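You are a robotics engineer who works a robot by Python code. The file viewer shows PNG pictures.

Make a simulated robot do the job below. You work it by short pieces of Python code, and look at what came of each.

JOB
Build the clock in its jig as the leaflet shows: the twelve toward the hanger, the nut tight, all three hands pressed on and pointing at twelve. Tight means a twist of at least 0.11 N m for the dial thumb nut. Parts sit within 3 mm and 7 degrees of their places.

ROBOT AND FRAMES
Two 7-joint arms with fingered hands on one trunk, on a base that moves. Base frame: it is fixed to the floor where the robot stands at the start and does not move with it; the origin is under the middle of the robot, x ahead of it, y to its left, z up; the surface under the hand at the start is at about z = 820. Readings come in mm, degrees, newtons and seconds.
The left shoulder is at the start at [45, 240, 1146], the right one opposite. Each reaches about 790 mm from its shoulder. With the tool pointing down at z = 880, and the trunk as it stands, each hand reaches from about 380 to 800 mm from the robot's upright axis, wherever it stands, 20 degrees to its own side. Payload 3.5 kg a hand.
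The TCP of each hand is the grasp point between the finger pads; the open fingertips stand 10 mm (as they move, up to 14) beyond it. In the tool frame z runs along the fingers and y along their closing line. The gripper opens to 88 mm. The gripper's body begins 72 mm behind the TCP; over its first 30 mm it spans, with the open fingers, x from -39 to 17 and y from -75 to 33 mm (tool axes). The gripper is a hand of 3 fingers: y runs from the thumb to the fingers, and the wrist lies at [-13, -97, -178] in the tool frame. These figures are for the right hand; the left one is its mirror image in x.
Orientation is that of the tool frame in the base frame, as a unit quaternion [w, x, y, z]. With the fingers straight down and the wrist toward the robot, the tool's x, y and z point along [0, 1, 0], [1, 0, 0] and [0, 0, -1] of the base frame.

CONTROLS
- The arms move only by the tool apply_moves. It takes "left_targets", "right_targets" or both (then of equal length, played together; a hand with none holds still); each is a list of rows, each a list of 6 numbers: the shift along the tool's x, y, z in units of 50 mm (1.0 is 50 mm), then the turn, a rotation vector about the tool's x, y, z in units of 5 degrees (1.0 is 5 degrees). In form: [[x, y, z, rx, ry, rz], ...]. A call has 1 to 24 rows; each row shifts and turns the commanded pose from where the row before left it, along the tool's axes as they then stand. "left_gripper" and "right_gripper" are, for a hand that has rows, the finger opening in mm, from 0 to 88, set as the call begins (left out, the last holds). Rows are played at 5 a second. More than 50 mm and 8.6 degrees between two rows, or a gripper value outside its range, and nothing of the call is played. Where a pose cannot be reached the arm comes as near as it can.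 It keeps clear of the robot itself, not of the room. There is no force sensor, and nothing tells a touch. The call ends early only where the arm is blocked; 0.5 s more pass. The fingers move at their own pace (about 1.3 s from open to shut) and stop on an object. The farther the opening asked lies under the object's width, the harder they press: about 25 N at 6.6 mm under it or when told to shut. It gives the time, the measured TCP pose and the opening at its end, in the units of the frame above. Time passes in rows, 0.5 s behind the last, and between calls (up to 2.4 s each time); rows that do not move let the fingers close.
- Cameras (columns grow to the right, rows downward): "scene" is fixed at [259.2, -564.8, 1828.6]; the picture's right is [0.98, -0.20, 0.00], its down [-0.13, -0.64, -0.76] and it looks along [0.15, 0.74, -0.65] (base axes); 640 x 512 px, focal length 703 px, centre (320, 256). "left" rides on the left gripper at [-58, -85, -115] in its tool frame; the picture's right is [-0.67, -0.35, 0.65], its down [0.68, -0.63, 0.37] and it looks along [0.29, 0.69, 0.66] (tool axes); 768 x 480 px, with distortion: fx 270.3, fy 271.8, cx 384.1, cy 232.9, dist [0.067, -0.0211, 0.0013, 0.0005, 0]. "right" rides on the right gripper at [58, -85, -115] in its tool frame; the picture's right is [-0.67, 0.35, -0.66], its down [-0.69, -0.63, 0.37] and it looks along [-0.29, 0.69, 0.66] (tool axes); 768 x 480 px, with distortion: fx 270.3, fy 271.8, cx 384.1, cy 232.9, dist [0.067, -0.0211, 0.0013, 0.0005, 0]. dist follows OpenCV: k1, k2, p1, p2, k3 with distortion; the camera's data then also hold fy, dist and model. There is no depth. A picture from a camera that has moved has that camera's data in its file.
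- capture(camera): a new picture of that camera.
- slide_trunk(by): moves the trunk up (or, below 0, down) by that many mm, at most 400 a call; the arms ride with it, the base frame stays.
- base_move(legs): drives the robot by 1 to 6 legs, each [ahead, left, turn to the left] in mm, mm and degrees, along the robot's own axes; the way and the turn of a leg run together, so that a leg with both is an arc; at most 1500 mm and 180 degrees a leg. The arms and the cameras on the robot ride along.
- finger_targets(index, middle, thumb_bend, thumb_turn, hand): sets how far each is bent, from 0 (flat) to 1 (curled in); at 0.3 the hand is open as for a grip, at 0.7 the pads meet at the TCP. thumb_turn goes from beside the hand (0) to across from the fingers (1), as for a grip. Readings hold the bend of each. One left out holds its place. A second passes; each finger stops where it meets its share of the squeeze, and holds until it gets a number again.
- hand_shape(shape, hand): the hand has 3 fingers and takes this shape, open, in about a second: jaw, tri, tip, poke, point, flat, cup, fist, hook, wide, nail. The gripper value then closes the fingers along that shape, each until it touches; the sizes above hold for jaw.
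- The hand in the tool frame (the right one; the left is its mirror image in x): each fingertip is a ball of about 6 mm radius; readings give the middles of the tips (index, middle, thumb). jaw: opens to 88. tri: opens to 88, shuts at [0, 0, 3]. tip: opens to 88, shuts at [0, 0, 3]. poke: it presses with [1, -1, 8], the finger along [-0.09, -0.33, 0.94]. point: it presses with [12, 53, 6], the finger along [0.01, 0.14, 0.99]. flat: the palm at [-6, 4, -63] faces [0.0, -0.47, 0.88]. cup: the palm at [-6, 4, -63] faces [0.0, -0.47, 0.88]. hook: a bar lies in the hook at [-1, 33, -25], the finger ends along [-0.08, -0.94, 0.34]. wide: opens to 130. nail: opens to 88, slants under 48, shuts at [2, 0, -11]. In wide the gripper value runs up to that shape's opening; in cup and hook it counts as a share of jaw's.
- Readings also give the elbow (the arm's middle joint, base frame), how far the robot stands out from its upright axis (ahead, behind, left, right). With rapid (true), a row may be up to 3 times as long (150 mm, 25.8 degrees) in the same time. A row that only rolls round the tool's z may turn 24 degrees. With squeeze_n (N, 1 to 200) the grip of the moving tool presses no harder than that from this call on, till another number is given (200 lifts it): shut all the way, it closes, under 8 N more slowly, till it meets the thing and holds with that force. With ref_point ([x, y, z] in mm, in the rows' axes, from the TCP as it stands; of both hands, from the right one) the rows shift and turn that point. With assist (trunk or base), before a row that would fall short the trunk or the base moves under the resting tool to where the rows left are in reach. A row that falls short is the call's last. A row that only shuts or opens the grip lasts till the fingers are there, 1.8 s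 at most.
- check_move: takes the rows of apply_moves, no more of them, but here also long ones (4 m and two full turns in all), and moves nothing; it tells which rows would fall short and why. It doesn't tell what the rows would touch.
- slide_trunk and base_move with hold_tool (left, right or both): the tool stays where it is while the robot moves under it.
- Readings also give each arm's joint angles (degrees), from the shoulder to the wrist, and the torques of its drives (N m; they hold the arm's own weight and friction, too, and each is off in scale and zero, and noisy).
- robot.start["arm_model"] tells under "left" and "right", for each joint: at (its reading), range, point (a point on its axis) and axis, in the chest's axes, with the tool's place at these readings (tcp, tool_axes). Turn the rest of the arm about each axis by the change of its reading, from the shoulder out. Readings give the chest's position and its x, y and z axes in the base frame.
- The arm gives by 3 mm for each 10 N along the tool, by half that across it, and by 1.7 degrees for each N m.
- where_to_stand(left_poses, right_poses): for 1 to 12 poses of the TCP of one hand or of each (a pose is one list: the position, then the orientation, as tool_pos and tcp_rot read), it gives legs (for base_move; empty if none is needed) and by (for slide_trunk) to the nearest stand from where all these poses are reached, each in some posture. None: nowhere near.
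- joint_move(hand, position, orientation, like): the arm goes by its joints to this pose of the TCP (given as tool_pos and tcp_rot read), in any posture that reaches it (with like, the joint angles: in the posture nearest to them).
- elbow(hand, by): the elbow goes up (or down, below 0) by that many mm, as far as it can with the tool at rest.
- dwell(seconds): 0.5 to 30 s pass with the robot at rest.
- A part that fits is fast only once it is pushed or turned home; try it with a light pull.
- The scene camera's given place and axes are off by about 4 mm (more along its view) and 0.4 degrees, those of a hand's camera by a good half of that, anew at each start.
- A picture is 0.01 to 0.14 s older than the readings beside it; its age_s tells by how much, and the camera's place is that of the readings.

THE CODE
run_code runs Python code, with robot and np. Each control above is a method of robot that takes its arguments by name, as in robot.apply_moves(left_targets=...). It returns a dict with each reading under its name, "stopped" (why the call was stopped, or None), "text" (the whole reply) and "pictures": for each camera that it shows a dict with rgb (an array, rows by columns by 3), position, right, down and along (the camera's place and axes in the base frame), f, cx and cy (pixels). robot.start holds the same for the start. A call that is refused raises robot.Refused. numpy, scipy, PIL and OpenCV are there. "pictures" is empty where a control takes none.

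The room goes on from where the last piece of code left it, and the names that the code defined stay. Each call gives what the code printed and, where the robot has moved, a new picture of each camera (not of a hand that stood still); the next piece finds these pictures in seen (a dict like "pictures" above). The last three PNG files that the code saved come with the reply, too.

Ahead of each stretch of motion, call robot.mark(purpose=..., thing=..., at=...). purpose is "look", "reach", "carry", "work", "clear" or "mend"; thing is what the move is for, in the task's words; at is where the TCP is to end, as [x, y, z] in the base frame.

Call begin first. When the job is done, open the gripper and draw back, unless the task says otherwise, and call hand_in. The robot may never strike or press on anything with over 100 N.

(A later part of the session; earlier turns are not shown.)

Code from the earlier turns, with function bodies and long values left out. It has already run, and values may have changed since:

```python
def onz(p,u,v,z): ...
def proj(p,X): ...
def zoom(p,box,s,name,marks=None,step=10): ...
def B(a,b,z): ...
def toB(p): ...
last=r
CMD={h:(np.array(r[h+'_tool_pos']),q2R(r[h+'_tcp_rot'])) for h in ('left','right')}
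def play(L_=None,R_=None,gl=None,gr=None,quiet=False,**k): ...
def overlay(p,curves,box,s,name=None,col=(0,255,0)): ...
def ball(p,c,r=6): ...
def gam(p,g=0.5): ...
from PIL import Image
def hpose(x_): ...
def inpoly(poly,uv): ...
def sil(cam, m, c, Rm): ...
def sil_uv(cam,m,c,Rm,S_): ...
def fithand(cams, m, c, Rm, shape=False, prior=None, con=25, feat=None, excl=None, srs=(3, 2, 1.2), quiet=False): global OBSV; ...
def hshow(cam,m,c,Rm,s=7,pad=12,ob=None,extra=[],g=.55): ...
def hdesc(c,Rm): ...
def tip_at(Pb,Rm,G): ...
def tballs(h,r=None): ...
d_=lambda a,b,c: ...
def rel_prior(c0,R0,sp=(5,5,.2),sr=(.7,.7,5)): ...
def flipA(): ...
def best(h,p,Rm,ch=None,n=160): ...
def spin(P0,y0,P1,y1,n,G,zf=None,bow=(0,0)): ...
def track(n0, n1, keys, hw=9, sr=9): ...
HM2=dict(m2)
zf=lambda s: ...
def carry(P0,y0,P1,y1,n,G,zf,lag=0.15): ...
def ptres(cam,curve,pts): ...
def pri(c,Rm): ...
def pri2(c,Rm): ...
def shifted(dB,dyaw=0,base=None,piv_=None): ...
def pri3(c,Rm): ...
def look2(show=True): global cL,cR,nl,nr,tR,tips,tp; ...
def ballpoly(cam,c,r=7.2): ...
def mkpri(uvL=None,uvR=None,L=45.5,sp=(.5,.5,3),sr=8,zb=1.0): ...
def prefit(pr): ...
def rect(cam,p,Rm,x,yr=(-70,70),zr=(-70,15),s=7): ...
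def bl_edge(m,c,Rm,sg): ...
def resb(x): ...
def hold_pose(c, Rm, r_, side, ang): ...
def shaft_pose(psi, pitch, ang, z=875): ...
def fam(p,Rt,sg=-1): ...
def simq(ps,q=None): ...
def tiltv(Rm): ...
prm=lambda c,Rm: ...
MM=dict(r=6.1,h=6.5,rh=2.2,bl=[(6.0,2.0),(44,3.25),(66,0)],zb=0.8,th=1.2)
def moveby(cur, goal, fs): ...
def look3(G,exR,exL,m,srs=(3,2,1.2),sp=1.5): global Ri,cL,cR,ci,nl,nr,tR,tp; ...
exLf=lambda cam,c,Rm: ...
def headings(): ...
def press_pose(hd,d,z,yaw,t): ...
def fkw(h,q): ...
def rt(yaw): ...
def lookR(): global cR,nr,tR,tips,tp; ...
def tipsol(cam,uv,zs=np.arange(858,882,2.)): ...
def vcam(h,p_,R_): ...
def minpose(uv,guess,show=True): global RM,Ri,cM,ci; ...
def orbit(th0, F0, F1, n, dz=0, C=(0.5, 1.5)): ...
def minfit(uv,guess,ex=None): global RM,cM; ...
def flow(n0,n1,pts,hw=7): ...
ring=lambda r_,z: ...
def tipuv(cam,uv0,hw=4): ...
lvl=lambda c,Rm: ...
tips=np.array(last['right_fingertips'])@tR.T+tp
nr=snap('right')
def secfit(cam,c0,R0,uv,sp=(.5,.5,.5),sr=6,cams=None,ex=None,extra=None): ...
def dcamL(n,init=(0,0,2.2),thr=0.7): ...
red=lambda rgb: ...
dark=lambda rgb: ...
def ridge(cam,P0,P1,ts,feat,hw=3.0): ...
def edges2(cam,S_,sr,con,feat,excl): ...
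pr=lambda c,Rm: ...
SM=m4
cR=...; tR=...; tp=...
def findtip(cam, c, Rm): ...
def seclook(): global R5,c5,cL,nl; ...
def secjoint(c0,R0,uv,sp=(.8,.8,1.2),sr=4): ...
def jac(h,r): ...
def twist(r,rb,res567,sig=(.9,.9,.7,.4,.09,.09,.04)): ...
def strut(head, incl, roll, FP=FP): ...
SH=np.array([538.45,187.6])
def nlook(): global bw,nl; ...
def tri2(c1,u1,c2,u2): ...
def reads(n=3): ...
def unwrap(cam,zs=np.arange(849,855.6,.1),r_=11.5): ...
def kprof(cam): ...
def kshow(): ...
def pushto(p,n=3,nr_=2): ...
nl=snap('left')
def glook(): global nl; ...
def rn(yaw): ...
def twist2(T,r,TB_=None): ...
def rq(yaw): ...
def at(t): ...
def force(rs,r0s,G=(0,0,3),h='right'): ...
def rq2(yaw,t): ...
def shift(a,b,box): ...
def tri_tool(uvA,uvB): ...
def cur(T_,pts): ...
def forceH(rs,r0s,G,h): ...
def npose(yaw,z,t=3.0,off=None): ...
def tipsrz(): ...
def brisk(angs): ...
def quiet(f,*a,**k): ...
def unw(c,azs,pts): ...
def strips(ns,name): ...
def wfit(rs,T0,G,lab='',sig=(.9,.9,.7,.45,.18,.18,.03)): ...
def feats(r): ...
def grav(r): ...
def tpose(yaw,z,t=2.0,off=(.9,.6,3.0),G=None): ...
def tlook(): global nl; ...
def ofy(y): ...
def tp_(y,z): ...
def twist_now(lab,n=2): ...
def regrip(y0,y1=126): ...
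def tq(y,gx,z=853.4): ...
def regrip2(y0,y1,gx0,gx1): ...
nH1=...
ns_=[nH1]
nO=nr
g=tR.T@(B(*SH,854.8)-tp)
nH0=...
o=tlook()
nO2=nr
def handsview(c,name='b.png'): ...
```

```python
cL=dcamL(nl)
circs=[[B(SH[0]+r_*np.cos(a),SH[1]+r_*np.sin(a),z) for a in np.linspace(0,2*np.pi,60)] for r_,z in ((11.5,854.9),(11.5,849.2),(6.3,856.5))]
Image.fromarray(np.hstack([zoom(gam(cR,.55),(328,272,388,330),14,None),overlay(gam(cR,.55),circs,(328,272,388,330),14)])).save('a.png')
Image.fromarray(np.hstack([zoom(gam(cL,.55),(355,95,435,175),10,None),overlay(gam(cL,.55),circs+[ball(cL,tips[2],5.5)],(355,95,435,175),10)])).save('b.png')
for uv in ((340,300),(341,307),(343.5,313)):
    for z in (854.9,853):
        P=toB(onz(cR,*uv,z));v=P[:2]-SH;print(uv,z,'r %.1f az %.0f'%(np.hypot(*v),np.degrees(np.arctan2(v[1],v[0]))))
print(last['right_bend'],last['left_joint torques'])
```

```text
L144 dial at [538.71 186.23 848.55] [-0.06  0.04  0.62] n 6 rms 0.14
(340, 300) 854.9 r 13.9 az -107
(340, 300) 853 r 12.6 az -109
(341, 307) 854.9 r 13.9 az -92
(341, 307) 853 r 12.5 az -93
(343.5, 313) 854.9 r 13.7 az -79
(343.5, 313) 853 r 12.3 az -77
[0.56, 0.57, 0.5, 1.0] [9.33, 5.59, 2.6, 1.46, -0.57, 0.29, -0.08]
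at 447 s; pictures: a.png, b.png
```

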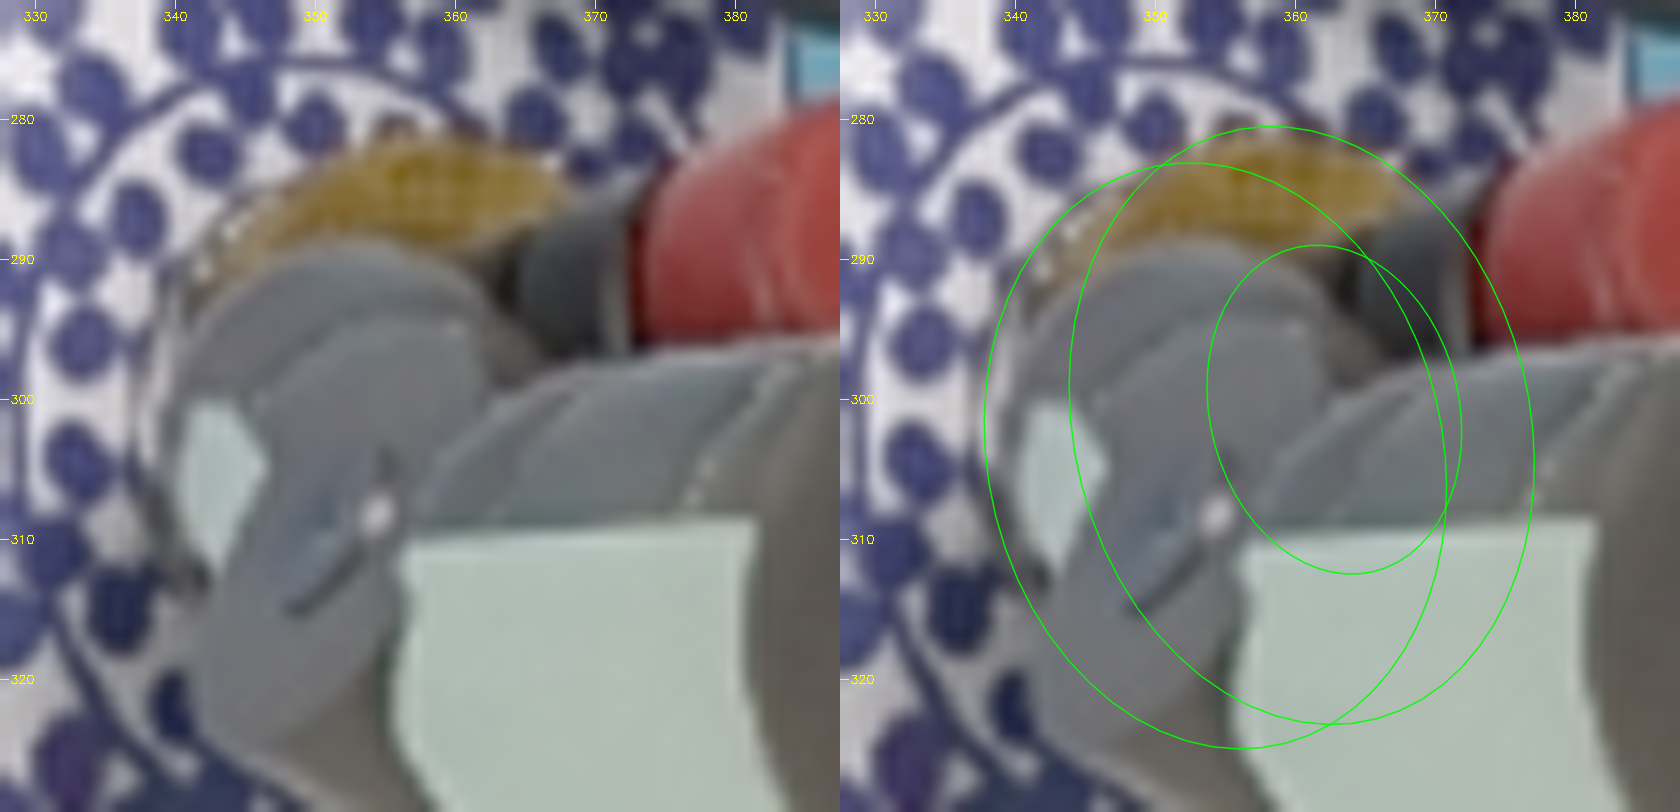

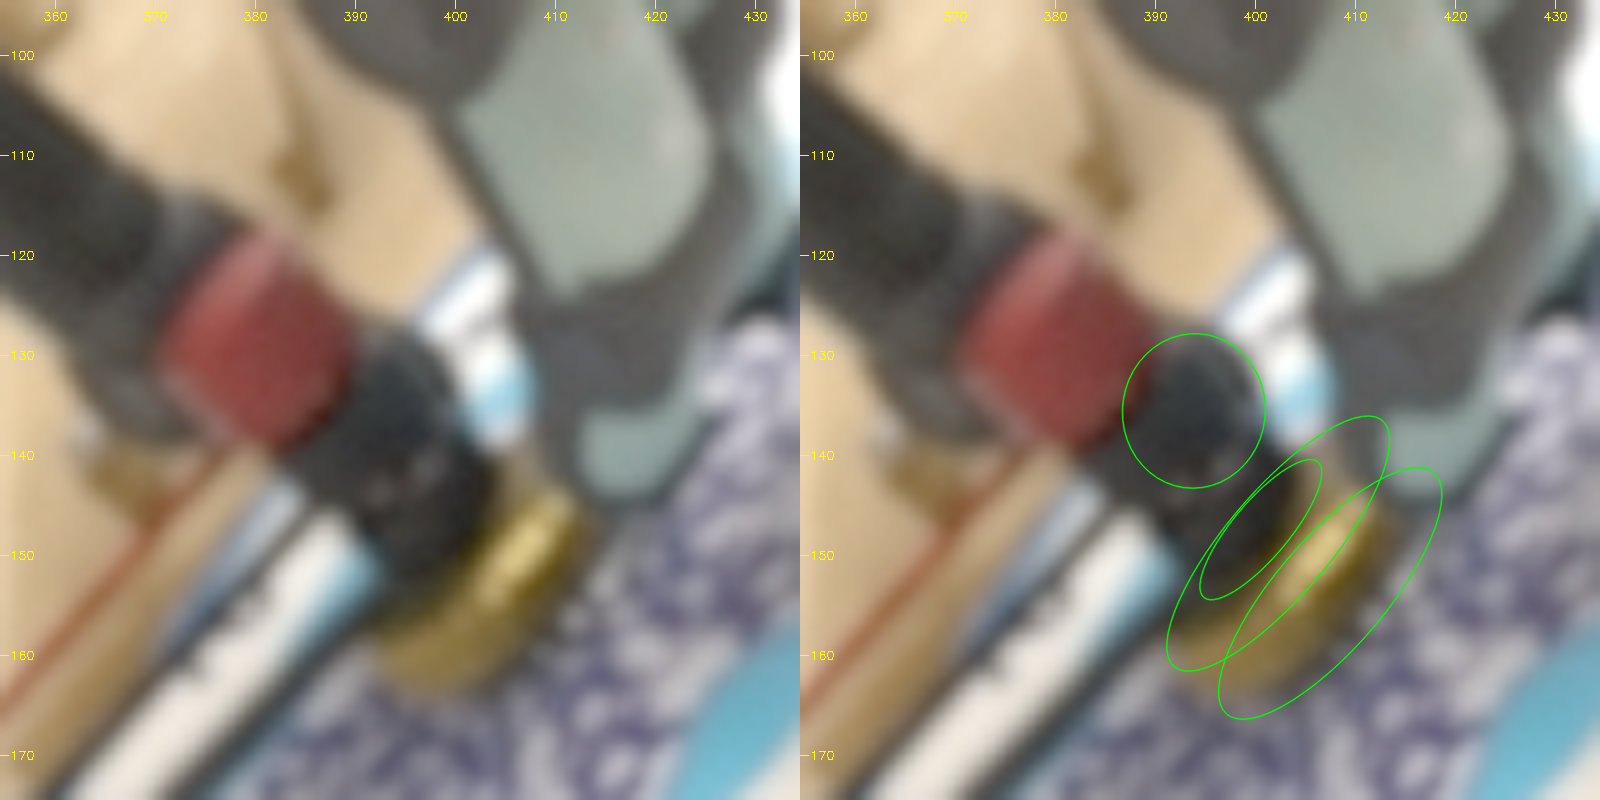

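```python
pc,Rc=CMD['right']
ps=[(pc+d_(-1.5,1.4,2.0),Rc),(pc+d_(-2.6,2.4,4.4),Rc),(pc+d_(-2.6,2.4,6.4),Rc),(pc+d_(-2,1.6,7.4),Rc),(pc+d_(-1,.6,7.6),Rc)]
play(R_=ps,quiet=True)
twist_now('free?',1);o=tlook();nO2=nr
handsview(cR);strips([nO,nO2],'c.png')
```

```text
448.3 30.9 [[7.3, 21.2, 2.2], [-6.8, 21.0, 3.4], [-0.1, -21.1, 2.3]] [14.68, 2.95, 6.62, -0.01, 0.44, -0.04, 0.08]
free? dtau [-0.64  0.19 -0.31 -0.25 -0.03 -0.05 -0.  ] F [ 0.  -0.1 -0.9] twist cw 0.004 +- 0.064 chi [ 0.3 -0.2  0.   0.4 -0.4 -0.   0.1  0.1  0.1]
R190 dial seen at [538.6  187.03 848.89] twelve 0.77 tilt [0.26 0.74] n 10 rms 0.18
R190 PT [535.62 184.63 863.17] idx [516.66 196.55 864.45] thumb [548.92 168.23 863.32] shaft in tool [-4.    0.47  3.06] cmd-true [0.02 1.17 3.42] yaw 128.8 w 30.9 [[7.3, 21.2, 2.2], [-6.8, 21.0, 3.4], [-0.1, -21.1, 2.3]]
idx r 23.6 az 158 z 864.4; mid r 20.6 az 121 z 863.4; thumb r 22.0 az -62 z 863.3; nut in tool [-3.97  0.33 11.43]
at 448 s; pictures: scene, right, a.png, b.png, c.png
```

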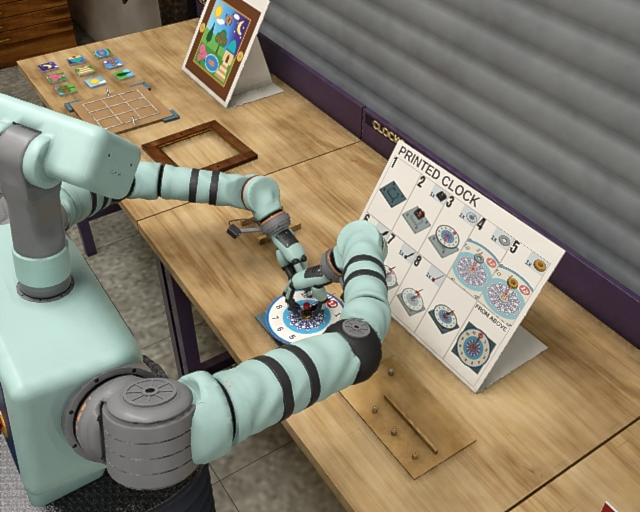

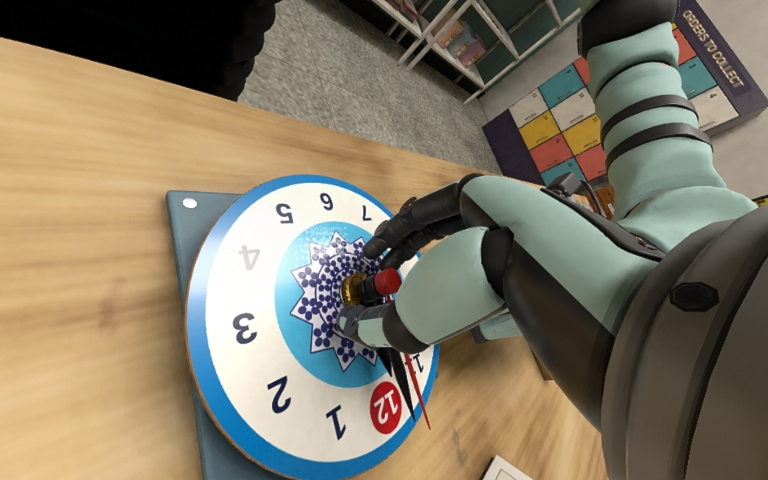

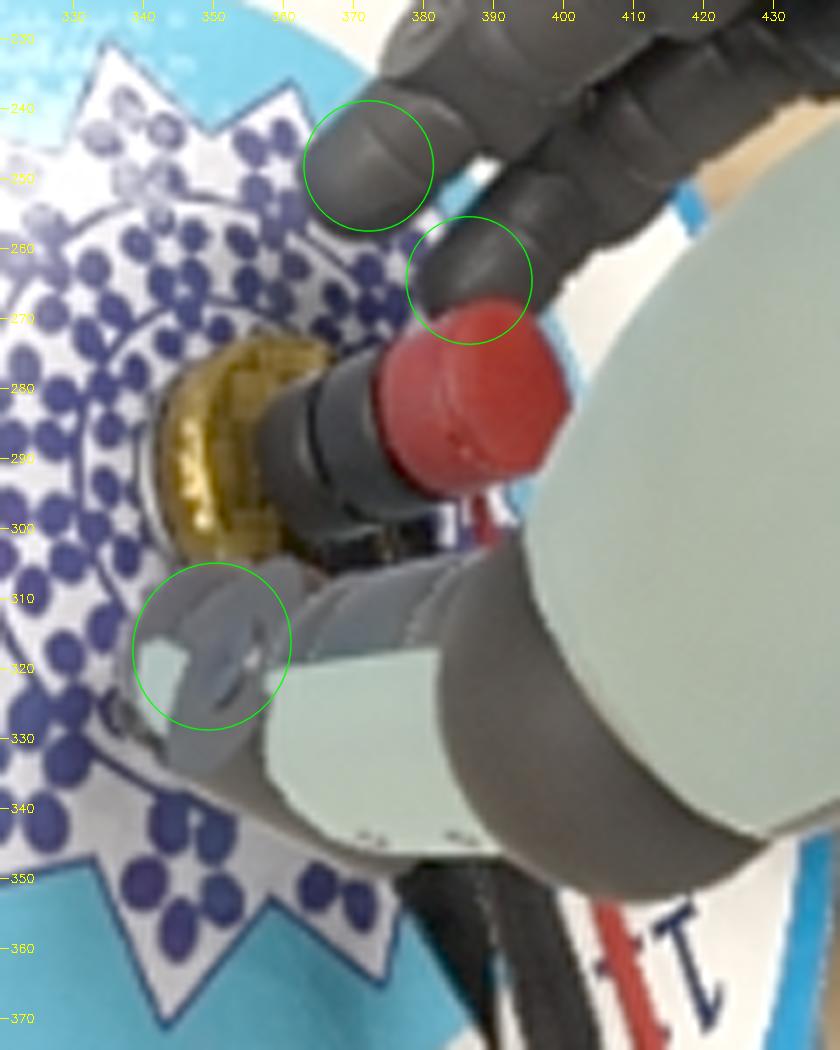

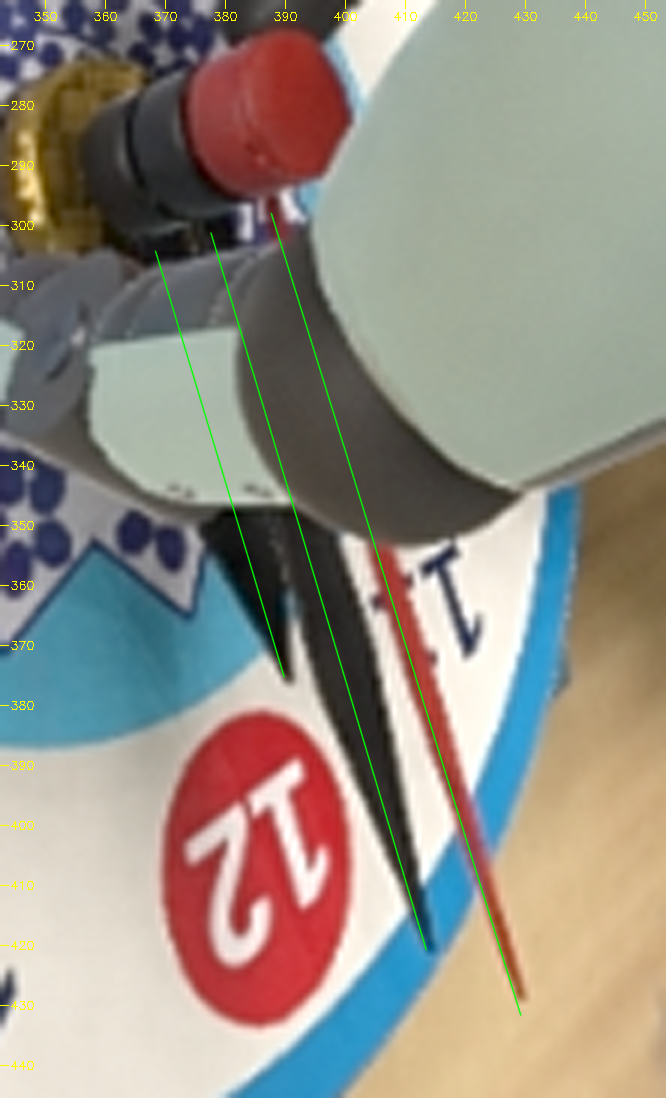

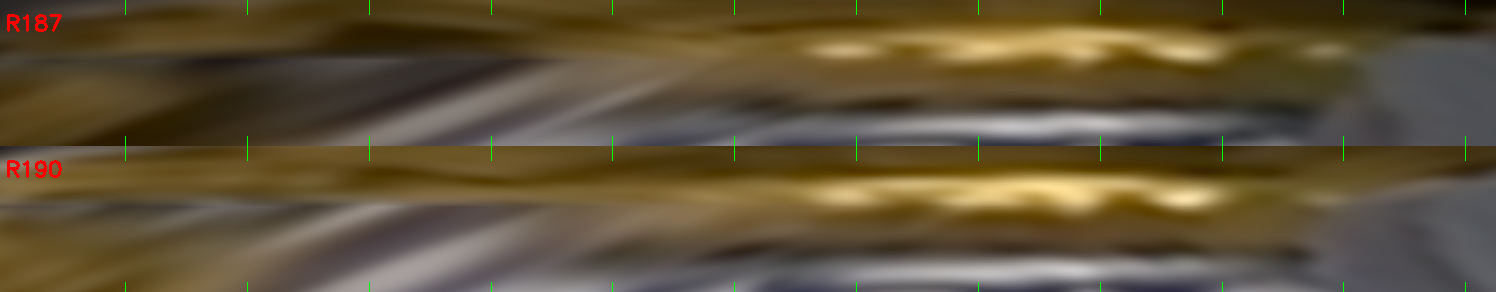

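```python
def ofy(y): return (np.interp(y,[85,101,117,128],[2.0,1.6,1.0,0.4]),np.interp(y,[85,101,117,128],[.6,.6,.7,.9]),3.3)
robot.mark(purpose='work',thing='dial thumb nut',at=[float(x) for x in tq(100,-.5)[0]])
play(R_=[tq(y,g,z) for y,g,z in ((128.5,-2.4,861.5),(128,-1.2,859.3),(127.5,-.7,857),(127,-.7,855.4),(127,-.7,854.7))],gr=27,quiet=True)
twist_now('open',1);o=tlook();nO=nr;rB4=last
g=tR.T@(B(*SH,854.8)-tp)
ns_=[nO]
if abs(g[0]+.7)<1.2 and abs(g[1]-.4)<1.3 and (o[:,0]>18).all() and o[2,1]<-50:
    play(R_=[tq(127,-.7,z) for z in (854.4,854.0,853.7,853.4)],gr=7.3,quiet=True,squeeze_n=25)
    twist_now('shut',1);o=tlook();ns_.append(nr)
    if (o[:,0]>13.2).all() and (o[:,2]<856.2).all():
        gx=-2.0
        play(R_=[tq(124,-1.3),tq(120.5,gx)],quiet=True);twist_now('120',1);o=tlook();ns_.append(nr)
Image.open('a.png').save('b.png');strips(ns_,'a.png')
```

```text
449.5 27.1 [[7.0, 18.3, 2.4], [-7.4, 20.0, 3.1], [-0.5, -19.9, 3.0]] [15.27, 2.86, 6.46, 0.19, 0.39, -0.12, 0.12]
open dtau [-0.01  0.18 -0.42 -0.09 -0.07 -0.13  0.04] F [-0.3 -0.8 -0.2] twist cw 0.023 +- 0.064 chi [-0.3  0.1  0.3  0.   0.  -0.  -0.  -0.  -0. ]
R191 dial seen at [538.92 185.76 848.72] twelve 0.64 tilt [0.32 0.75] n 10 rms 0.18
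R191 PT [537.88 186.75 854.71] idx [521.32 197.2  855.72] thumb [550.19 171.11 854.2 ] shaft in tool [-0.91  0.26  3.02] cmd-true [0.66 1.11 3.28] yaw 126.8 w 27.1 [[7.0, 18.3, 2.4], [-7.4, 20.0, 3.1], [-0.5, -19.9, 3.0]]
idx r 19.6 az 151 z 855.7; mid r 20.7 az 109 z 855.2; thumb r 20.2 az -55 z 854.2; nut in tool [-0.97  0.34  2.93]
451.4 13.2 [[9.2, 12.4, 4.3], [-7.4, 13.1, 3.7], [0.5, -14.7, 2.1]] [13.71, 2.0, 6.05, 0.39, 0.14, -0.06, -0.03]
shut dtau [-1.59 -0.67 -0.8   0.1  -0.32 -0.07 -0.11] F [ 0.1  1.2 -3.9] twist cw -0.089 +- 0.064 chi [ 0.1 -0.1 -0.3 -0.3  0.2 -0.  -0.  -0.  -0. ]
R192 dial seen at [538.94 188.   848.9 ] twelve 0.83 tilt [0.19 0.64] n 10 rms 0.18
R192 PT [538.49 187.4  854.18] idx [523.71 191.92 853.11] thumb [546.84 175.27 854.71] shaft in tool [-0.03  0.11  3.  ] cmd-true [0.04 0.46 2.51] yaw 126.5 w 13.2 [[9.2, 12.4, 4.3], [-7.4, 13.1, 3.7], [0.5, -14.7, 2.1]]
idx r 15.4 az 164 z 853.1; mid r 14.9 az 97 z 853.9; thumb r 14.9 az -56 z 854.7; nut in tool [-0.1   0.2   2.39]
452.3 12.6 [[7.8, 11.8, 3.6], [-7.4, 13.1, 3.7], [-1.3, -14.1, 2.5]] [14.53, 2.7, 6.53, 0.8, 0.35, -0.14, 0.11]
120 dtau [-0.6  -0.01 -0.61  0.47 -0.08 -0.17  0.02] F [-1.1 -0.5 -1.1] twist cw -0.006 +- 0.063 chi [-0.1 -0.3  0.1 -0.7  0.4 -0.1 -0.  -0.  -0.1]
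R193 dial seen at [539.77 186.15 848.28] twelve 0.65 tilt [0.41 0.31] n 11 rms 0.49
R193 PT [537.47 186.63 854.34] idx [524.76 192.88 853.96] thumb [545.73 175.12 854.5 ] shaft in tool [-1.29  0.25  3.02] cmd-true [0.23 0.49 2.35] yaw 120.4 w 12.6 [[7.8, 11.8, 3.6], [-7.4, 13.1, 3.7], [-1.3, -14.1, 2.5]]
idx r 14.7 az 159 z 854.0; mid r 14.1 az 95 z 854.0; thumb r 14.4 az -60 z 854.5; nut in tool [-1.34  0.35  2.56]
at 452 s; pictures: scene, right, c.png, b.png, a.png
```

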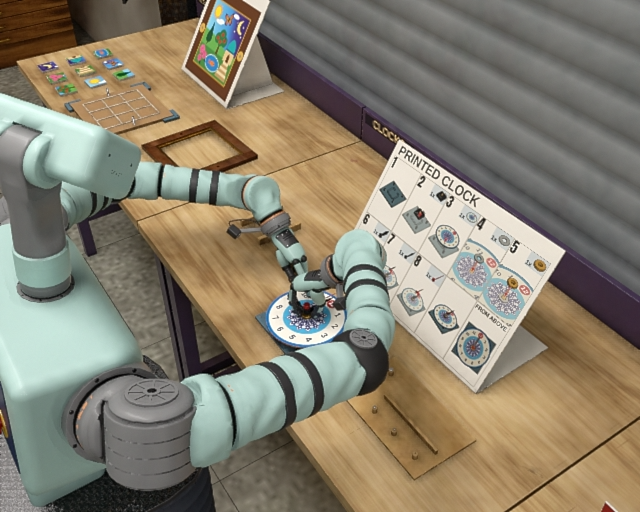

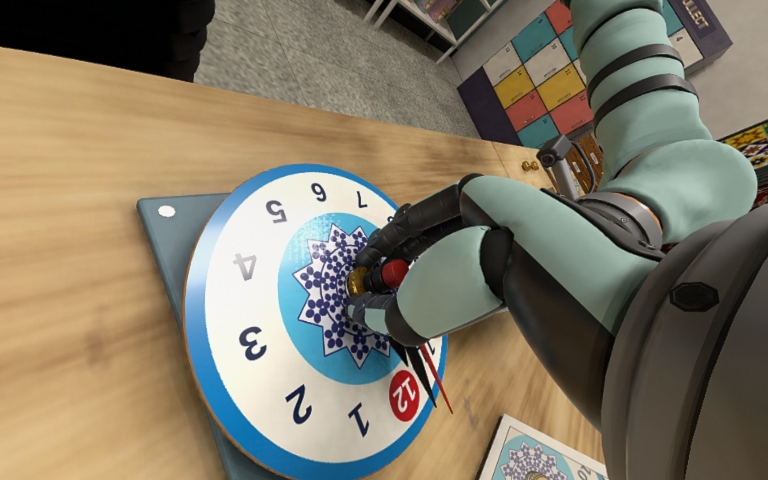

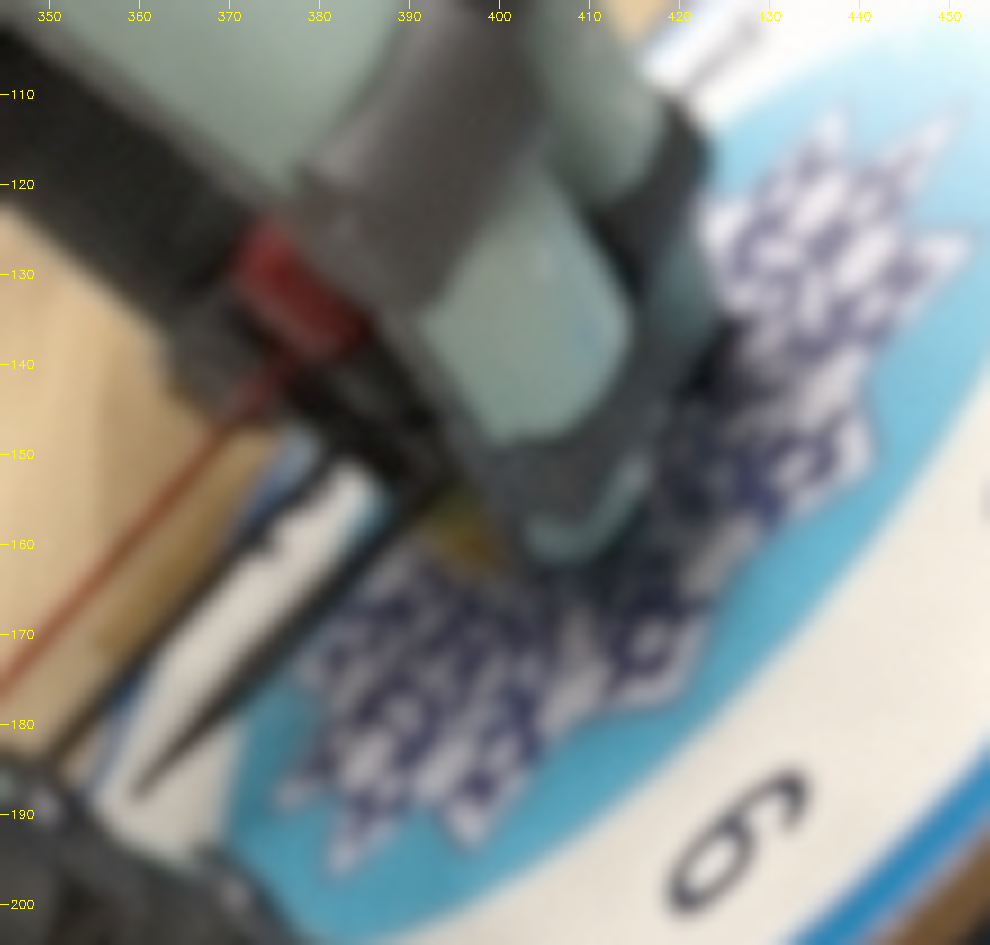

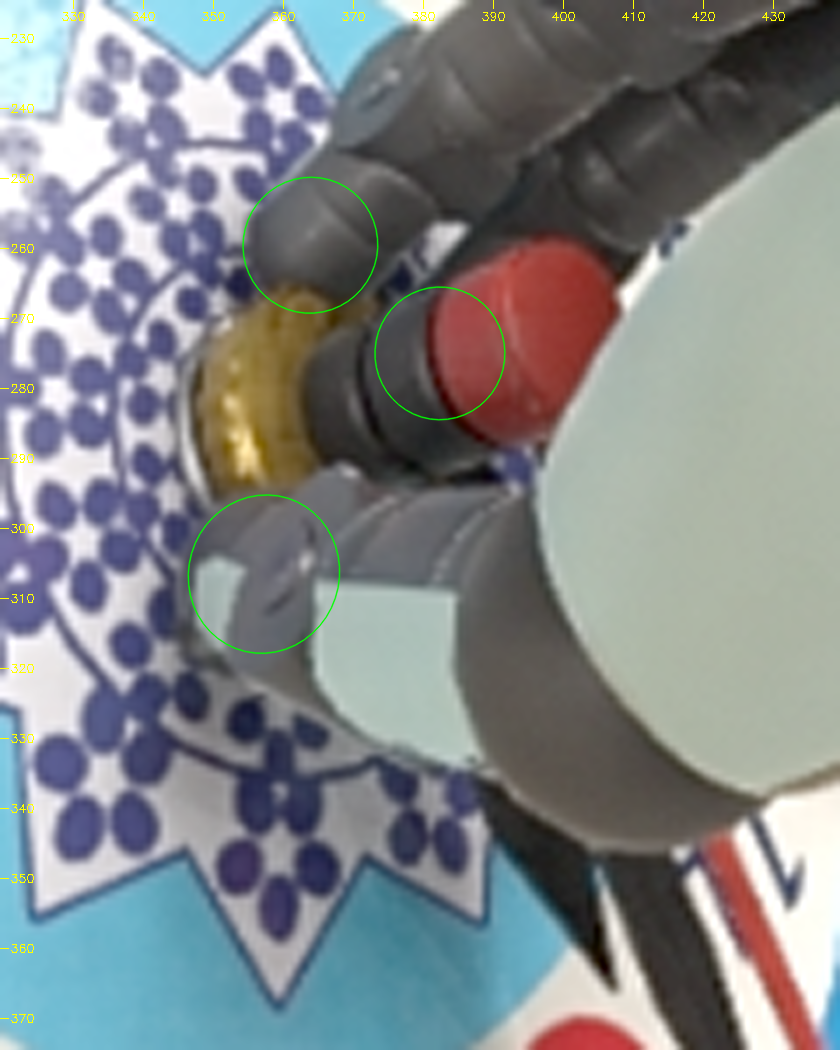

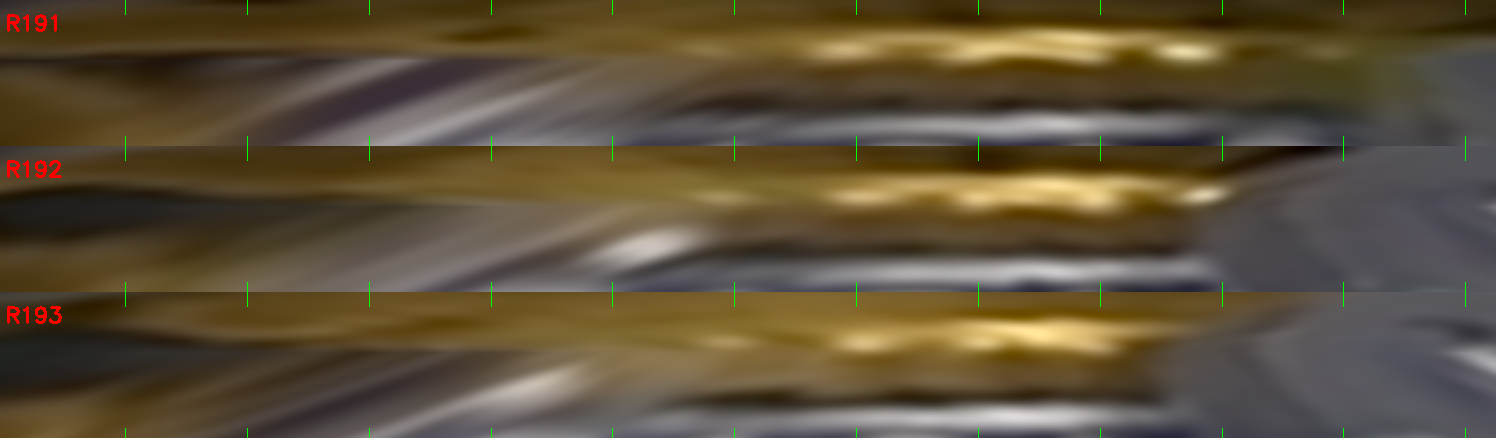

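```python
ycur=120.5;ns_=[nr];TW=[]
def step(dy=7,xt=-0.7,gain=1.0,ff=0.7):
    global ycur,gx
    g=tR.T@(B(*SH,854.8)-tp)
    gn=gx-np.clip(gain*(g[0]-xt)+ff,-2,2.2)
    play(R_=[tq(ycur-dy/2,(gx+gn)/2),tq(ycur-dy,gn)],quiet=True);ycur-=dy;gx=gn
    twist_now('%.0f gx %.1f'%(ycur,gx),1);o=tlook();ns_.append(nr);return o
for k in range(3):
    o=step()
    if not((o[:,0]>12.8).all() and (o[:,2]<856.3).all() and o[1,1]>62): break
Image.open('a.png').save('b.png');strips(ns_,'a.png')
```

```text
453.2 12.6 [[7.7, 12.2, 4.6], [-7.4, 13.0, 3.6], [-1.8, -14.9, 1.7]] [14.21, 4.38, 6.95, -0.61, 0.01, -0.01, -0.02]
114 gx -2.1 dtau [-0.79  1.59 -0.37 -0.93 -0.38 -0.06 -0.11] F [ 2.1 -0.7 -1.3] twist cw -0.034 +- 0.063 chi [ 0.6 -0.6  0.   0.2 -0.5 -0.2  0.1  0.1  0.1]
R194 dial seen at [538.46 187.18 848.29] twelve 0.39 tilt [0.44 0.5 ] n 13 rms 0.20
R194 PT [537.45 186.5  854.24] idx [525.48 194.6  852.91] thumb [545.1  173.55 855.17] shaft in tool [-1.32  0.51  3.02] cmd-true [0.37 0.71 2.46] yaw 113.7 w 12.6 [[7.7, 12.2, 4.6], [-7.4, 13.0, 3.6], [-1.8, -14.9, 1.7]]
idx r 14.7 az 152 z 852.9; mid r 13.8 az 88 z 854.0; thumb r 15.5 az -65 z 855.2; nut in tool [-1.37  0.62  2.46]
454.0 11.7 [[7.7, 12.2, 4.6], [-7.5, 12.4, 3.4], [-0.8, -14.2, 1.8]] [13.37, 3.16, 6.47, -0.48, 0.0, 0.01, 0.16]
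106 gx -2.1 dtau [-1.47  0.18 -1.05 -0.6  -0.33 -0.05  0.07] F [ 0.7  0.2 -3.6] twist cw 0.159 +- 0.062 chi [ 0.1  0.  -0.1 -0.   0.   0.  -0.   0.   0. ]
R195 dial seen at [539.37 187.33 847.53] twelve 0.24 tilt [0.3  0.18] n 12 rms 0.19
R195 PT [537.45 186.92 854.21] idx [526.5  196.34 852.87] thumb [542.4  173.56 855.08] shaft in tool [-1.12  0.26  3.01] cmd-true [0.48 0.46 2.48] yaw 107.1 w 11.7 [[7.7, 12.2, 4.6], [-7.5, 12.4, 3.4], [-0.8, -14.2, 1.8]]
idx r 14.8 az 144 z 852.9; mid r 13.6 az 79 z 854.1; thumb r 14.6 az -74 z 855.1; nut in tool [-1.16  0.37  2.43]
454.7 11.7 [[7.7, 12.2, 4.6], [-7.5, 12.4, 3.4], [-0.8, -14.2, 1.8]] [14.41, 3.92, 6.92, -0.17, 0.12, 0.05, 0.16]
100 gx -2.3 dtau [-0.27  0.8  -0.72 -0.16 -0.16 -0.03  0.07] F [ 0.2 -0.6 -0.9] twist cw 0.120 +- 0.062 chi [-0.2 -0.4  0.4 -0.4  0.2 -0.2 -0.   0.  -0. ]
R196 dial seen at [538.22 185.83 849.61] twelve -0.07 tilt [0.21 0.45] n 13 rms 0.19
R196 PT [537.41 187.09 854.28] idx [527.61 197.72 852.95] thumb [540.79 173.25 855.12] shaft in tool [-1.1   0.21  3.01] cmd-true [0.43 0.45 2.42] yaw 100.5 w 11.7 [[7.7, 12.2, 4.6], [-7.5, 12.4, 3.4], [-0.8, -14.2, 1.8]]
idx r 14.8 az 137 z 853.0; mid r 13.7 az 73 z 854.2; thumb r 14.5 az -81 z 855.1; nut in tool [-1.12  0.32  2.49]
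at 455 s; pictures: scene, right, c.png, b.png, a.png
```

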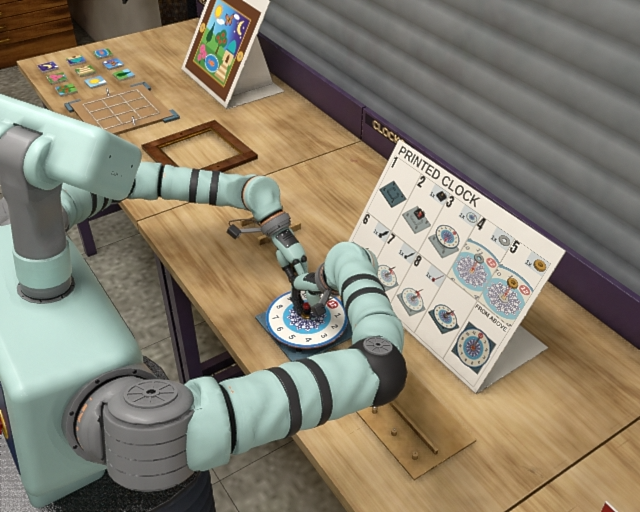

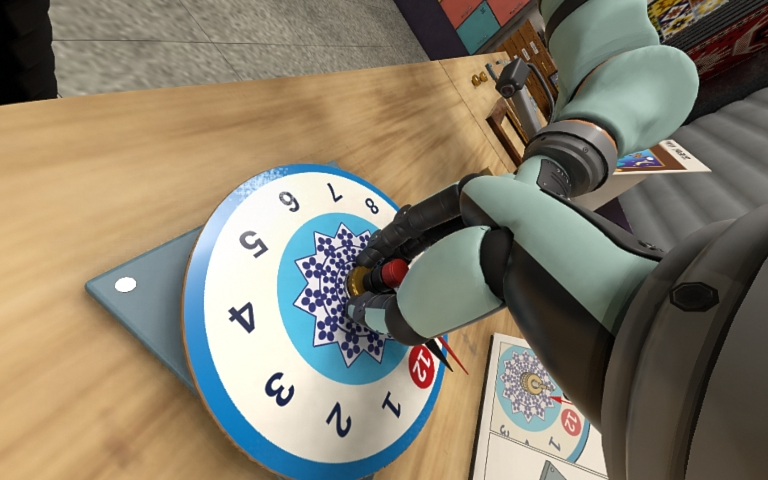

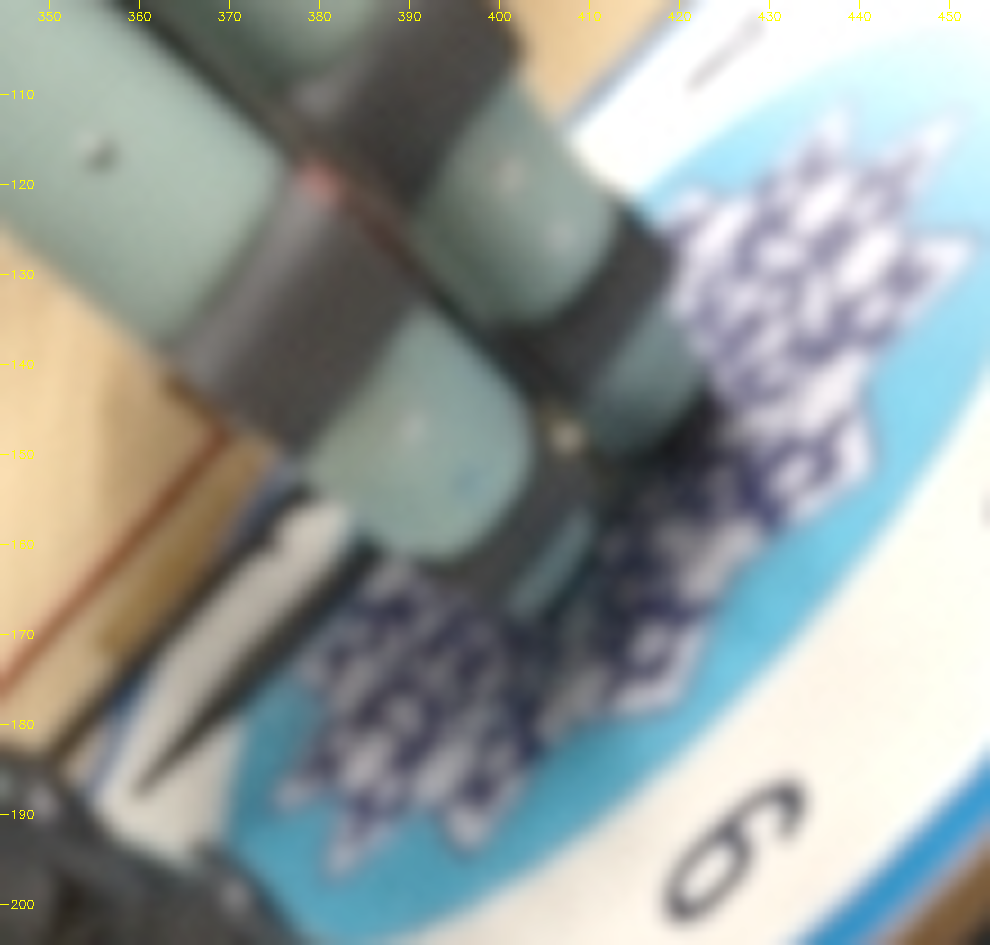

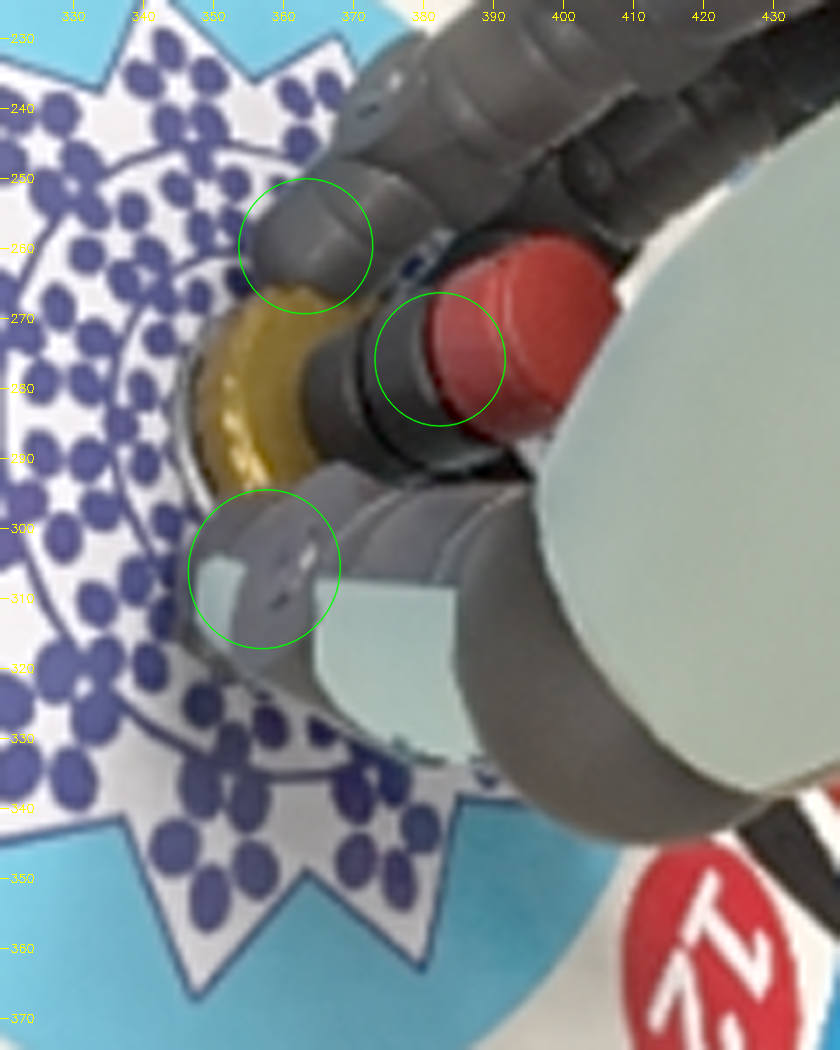

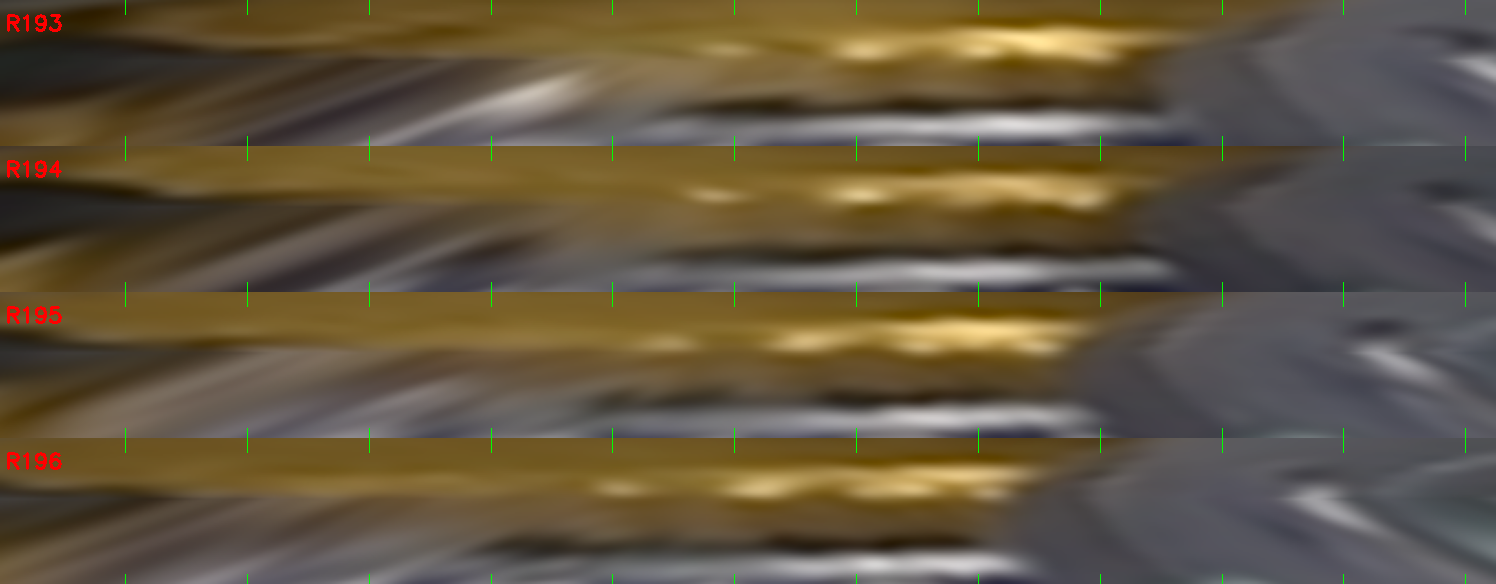

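```python
ns_=[nr]
def step(dy=7,xt=-1.0,gain=1.0,ff=0.2,n=2):
    global ycur,gx
    g=tR.T@(B(*SH,854.8)-tp)
    gn=gx-np.clip(gain*(g[0]-xt)+ff,-2,2.2)
    play(R_=[tq(ycur-dy/2,(gx+gn)/2),tq(ycur-dy,gn)],quiet=True);ycur-=dy;gx=gn
    twist_now('%.0f gx %.1f'%(ycur,gx),n);o=tlook();ns_.append(nr);return o
for k in range(2):
    o=step(7.5)
    if not((o[:,0]>12.8).all() and (o[:,2]<856.3).all() and o[1,1]>62): break
Image.open('a.png').save('b.png');strips(ns_,'a.png')
```

```text
455.5 11.7 [[7.7, 12.2, 4.6], [-7.3, 14.3, 4.4], [-2.4, -13.4, 2.6]] [14.35, 4.52, 7.3, -0.73, -0.01, 0.14, 0.16]
456.0 12.0 [[7.7, 12.2, 4.6], [-8.3, 14.1, 2.4], [-1.5, -14.3, 2.7]] [14.0, 4.07, 7.57, -0.51, 0.15, 0.16, 0.15]
92 gx -2.4 dtau [-0.15  1.23 -0.42 -0.51 -0.22  0.05  0.08] F [ 1.1 -0.6 -0.6] twist cw 0.155 +- 0.062 chi [-0.  -0.5  0.3 -0.4  0.2 -0.3  0.   0.1 -0. ]
92 gx -2.4 dtau [-0.49  0.78 -0.15 -0.29 -0.06  0.07  0.07] F [ 0.5 -0.1 -0.5] twist cw 0.112 +- 0.062 chi [ 0.4 -0.5  0.  -0.2 -0.1 -0.2  0.   0.1  0. ]
R197 dial seen at [539.19 185.68 849.49] twelve -0.09 tilt [0.22 0.72] n 14 rms 0.19
R197 PT [537.18 187.09 854.25] idx [528.84 198.91 852.99] thumb [539.43 172.88 854.14] shaft in tool [-1.29  0.34  3.01] cmd-true [0.69 0.76 2.45] yaw 93.0 w 12.0 [[7.7, 12.2, 4.6], [-8.3, 14.1, 2.4], [-1.5, -14.3, 2.7]]
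idx r 14.8 az 130 z 853.0; mid r 15.3 az 66 z 855.2; thumb r 14.7 az -86 z 854.1; nut in tool [-1.3   0.46  2.46]
456.8 8.3 [[6.3, 6.7, 1.8], [-7.7, 9.4, 2.1], [10.9, 3.0, -2.7]] [14.24, 10.04, 6.16, -4.44, -1.23, -0.99, -0.22]
457.3 9.1 [[6.1, 6.7, 1.7], [-7.9, 10.4, 2.8], [9.4, 1.9, -2.8]] [14.08, 10.11, 5.6, -4.87, -1.37, -1.13, -0.3]
84 gx -2.3 dtau [-0.07  6.57 -1.58 -3.95 -1.37 -1.07 -0.31] F [ 6.9 -8.2 -0.4] twist cw 0.012 +- 0.063 chi [ 0.2 -0.4  0.2 -0.1 -0.1 -0.2  0.   0.1  0. ]
84 gx -2.3 dtau [-0.24  6.63 -2.14 -4.37 -1.51 -1.22 -0.39] F [ 7.8 -8.3 -1.7] twist cw -0.045 +- 0.063 chi [-0.1 -0.2  0.3  0.1 -0.3 -0.2  0.   0.   0. ]
R198 dial seen at [539.91 184.04 849.22] twelve 0.45 tilt [0.49 0.42] n 16 rms 0.15
R198 PT [534.22 193.13 854.23] idx [528.74 200.31 855.72] thumb [525.   195.7  860.07] shaft in tool [-4.72 -5.22  2.85] cmd-true [ 3.9  -4.97  2.46] yaw 84.8 w 9.1 [[6.1, 6.7, 1.7], [-7.9, 10.4, 2.8], [9.4, 1.9, -2.8]]
idx r 16.0 az 127 z 855.7; mid r 15.8 az 73 z 854.8; thumb r 15.7 az 149 z 860.1; nut in tool [-4.71 -5.11  2.29]
at 457 s; pictures: scene, right, c.png, b.png, a.png
```

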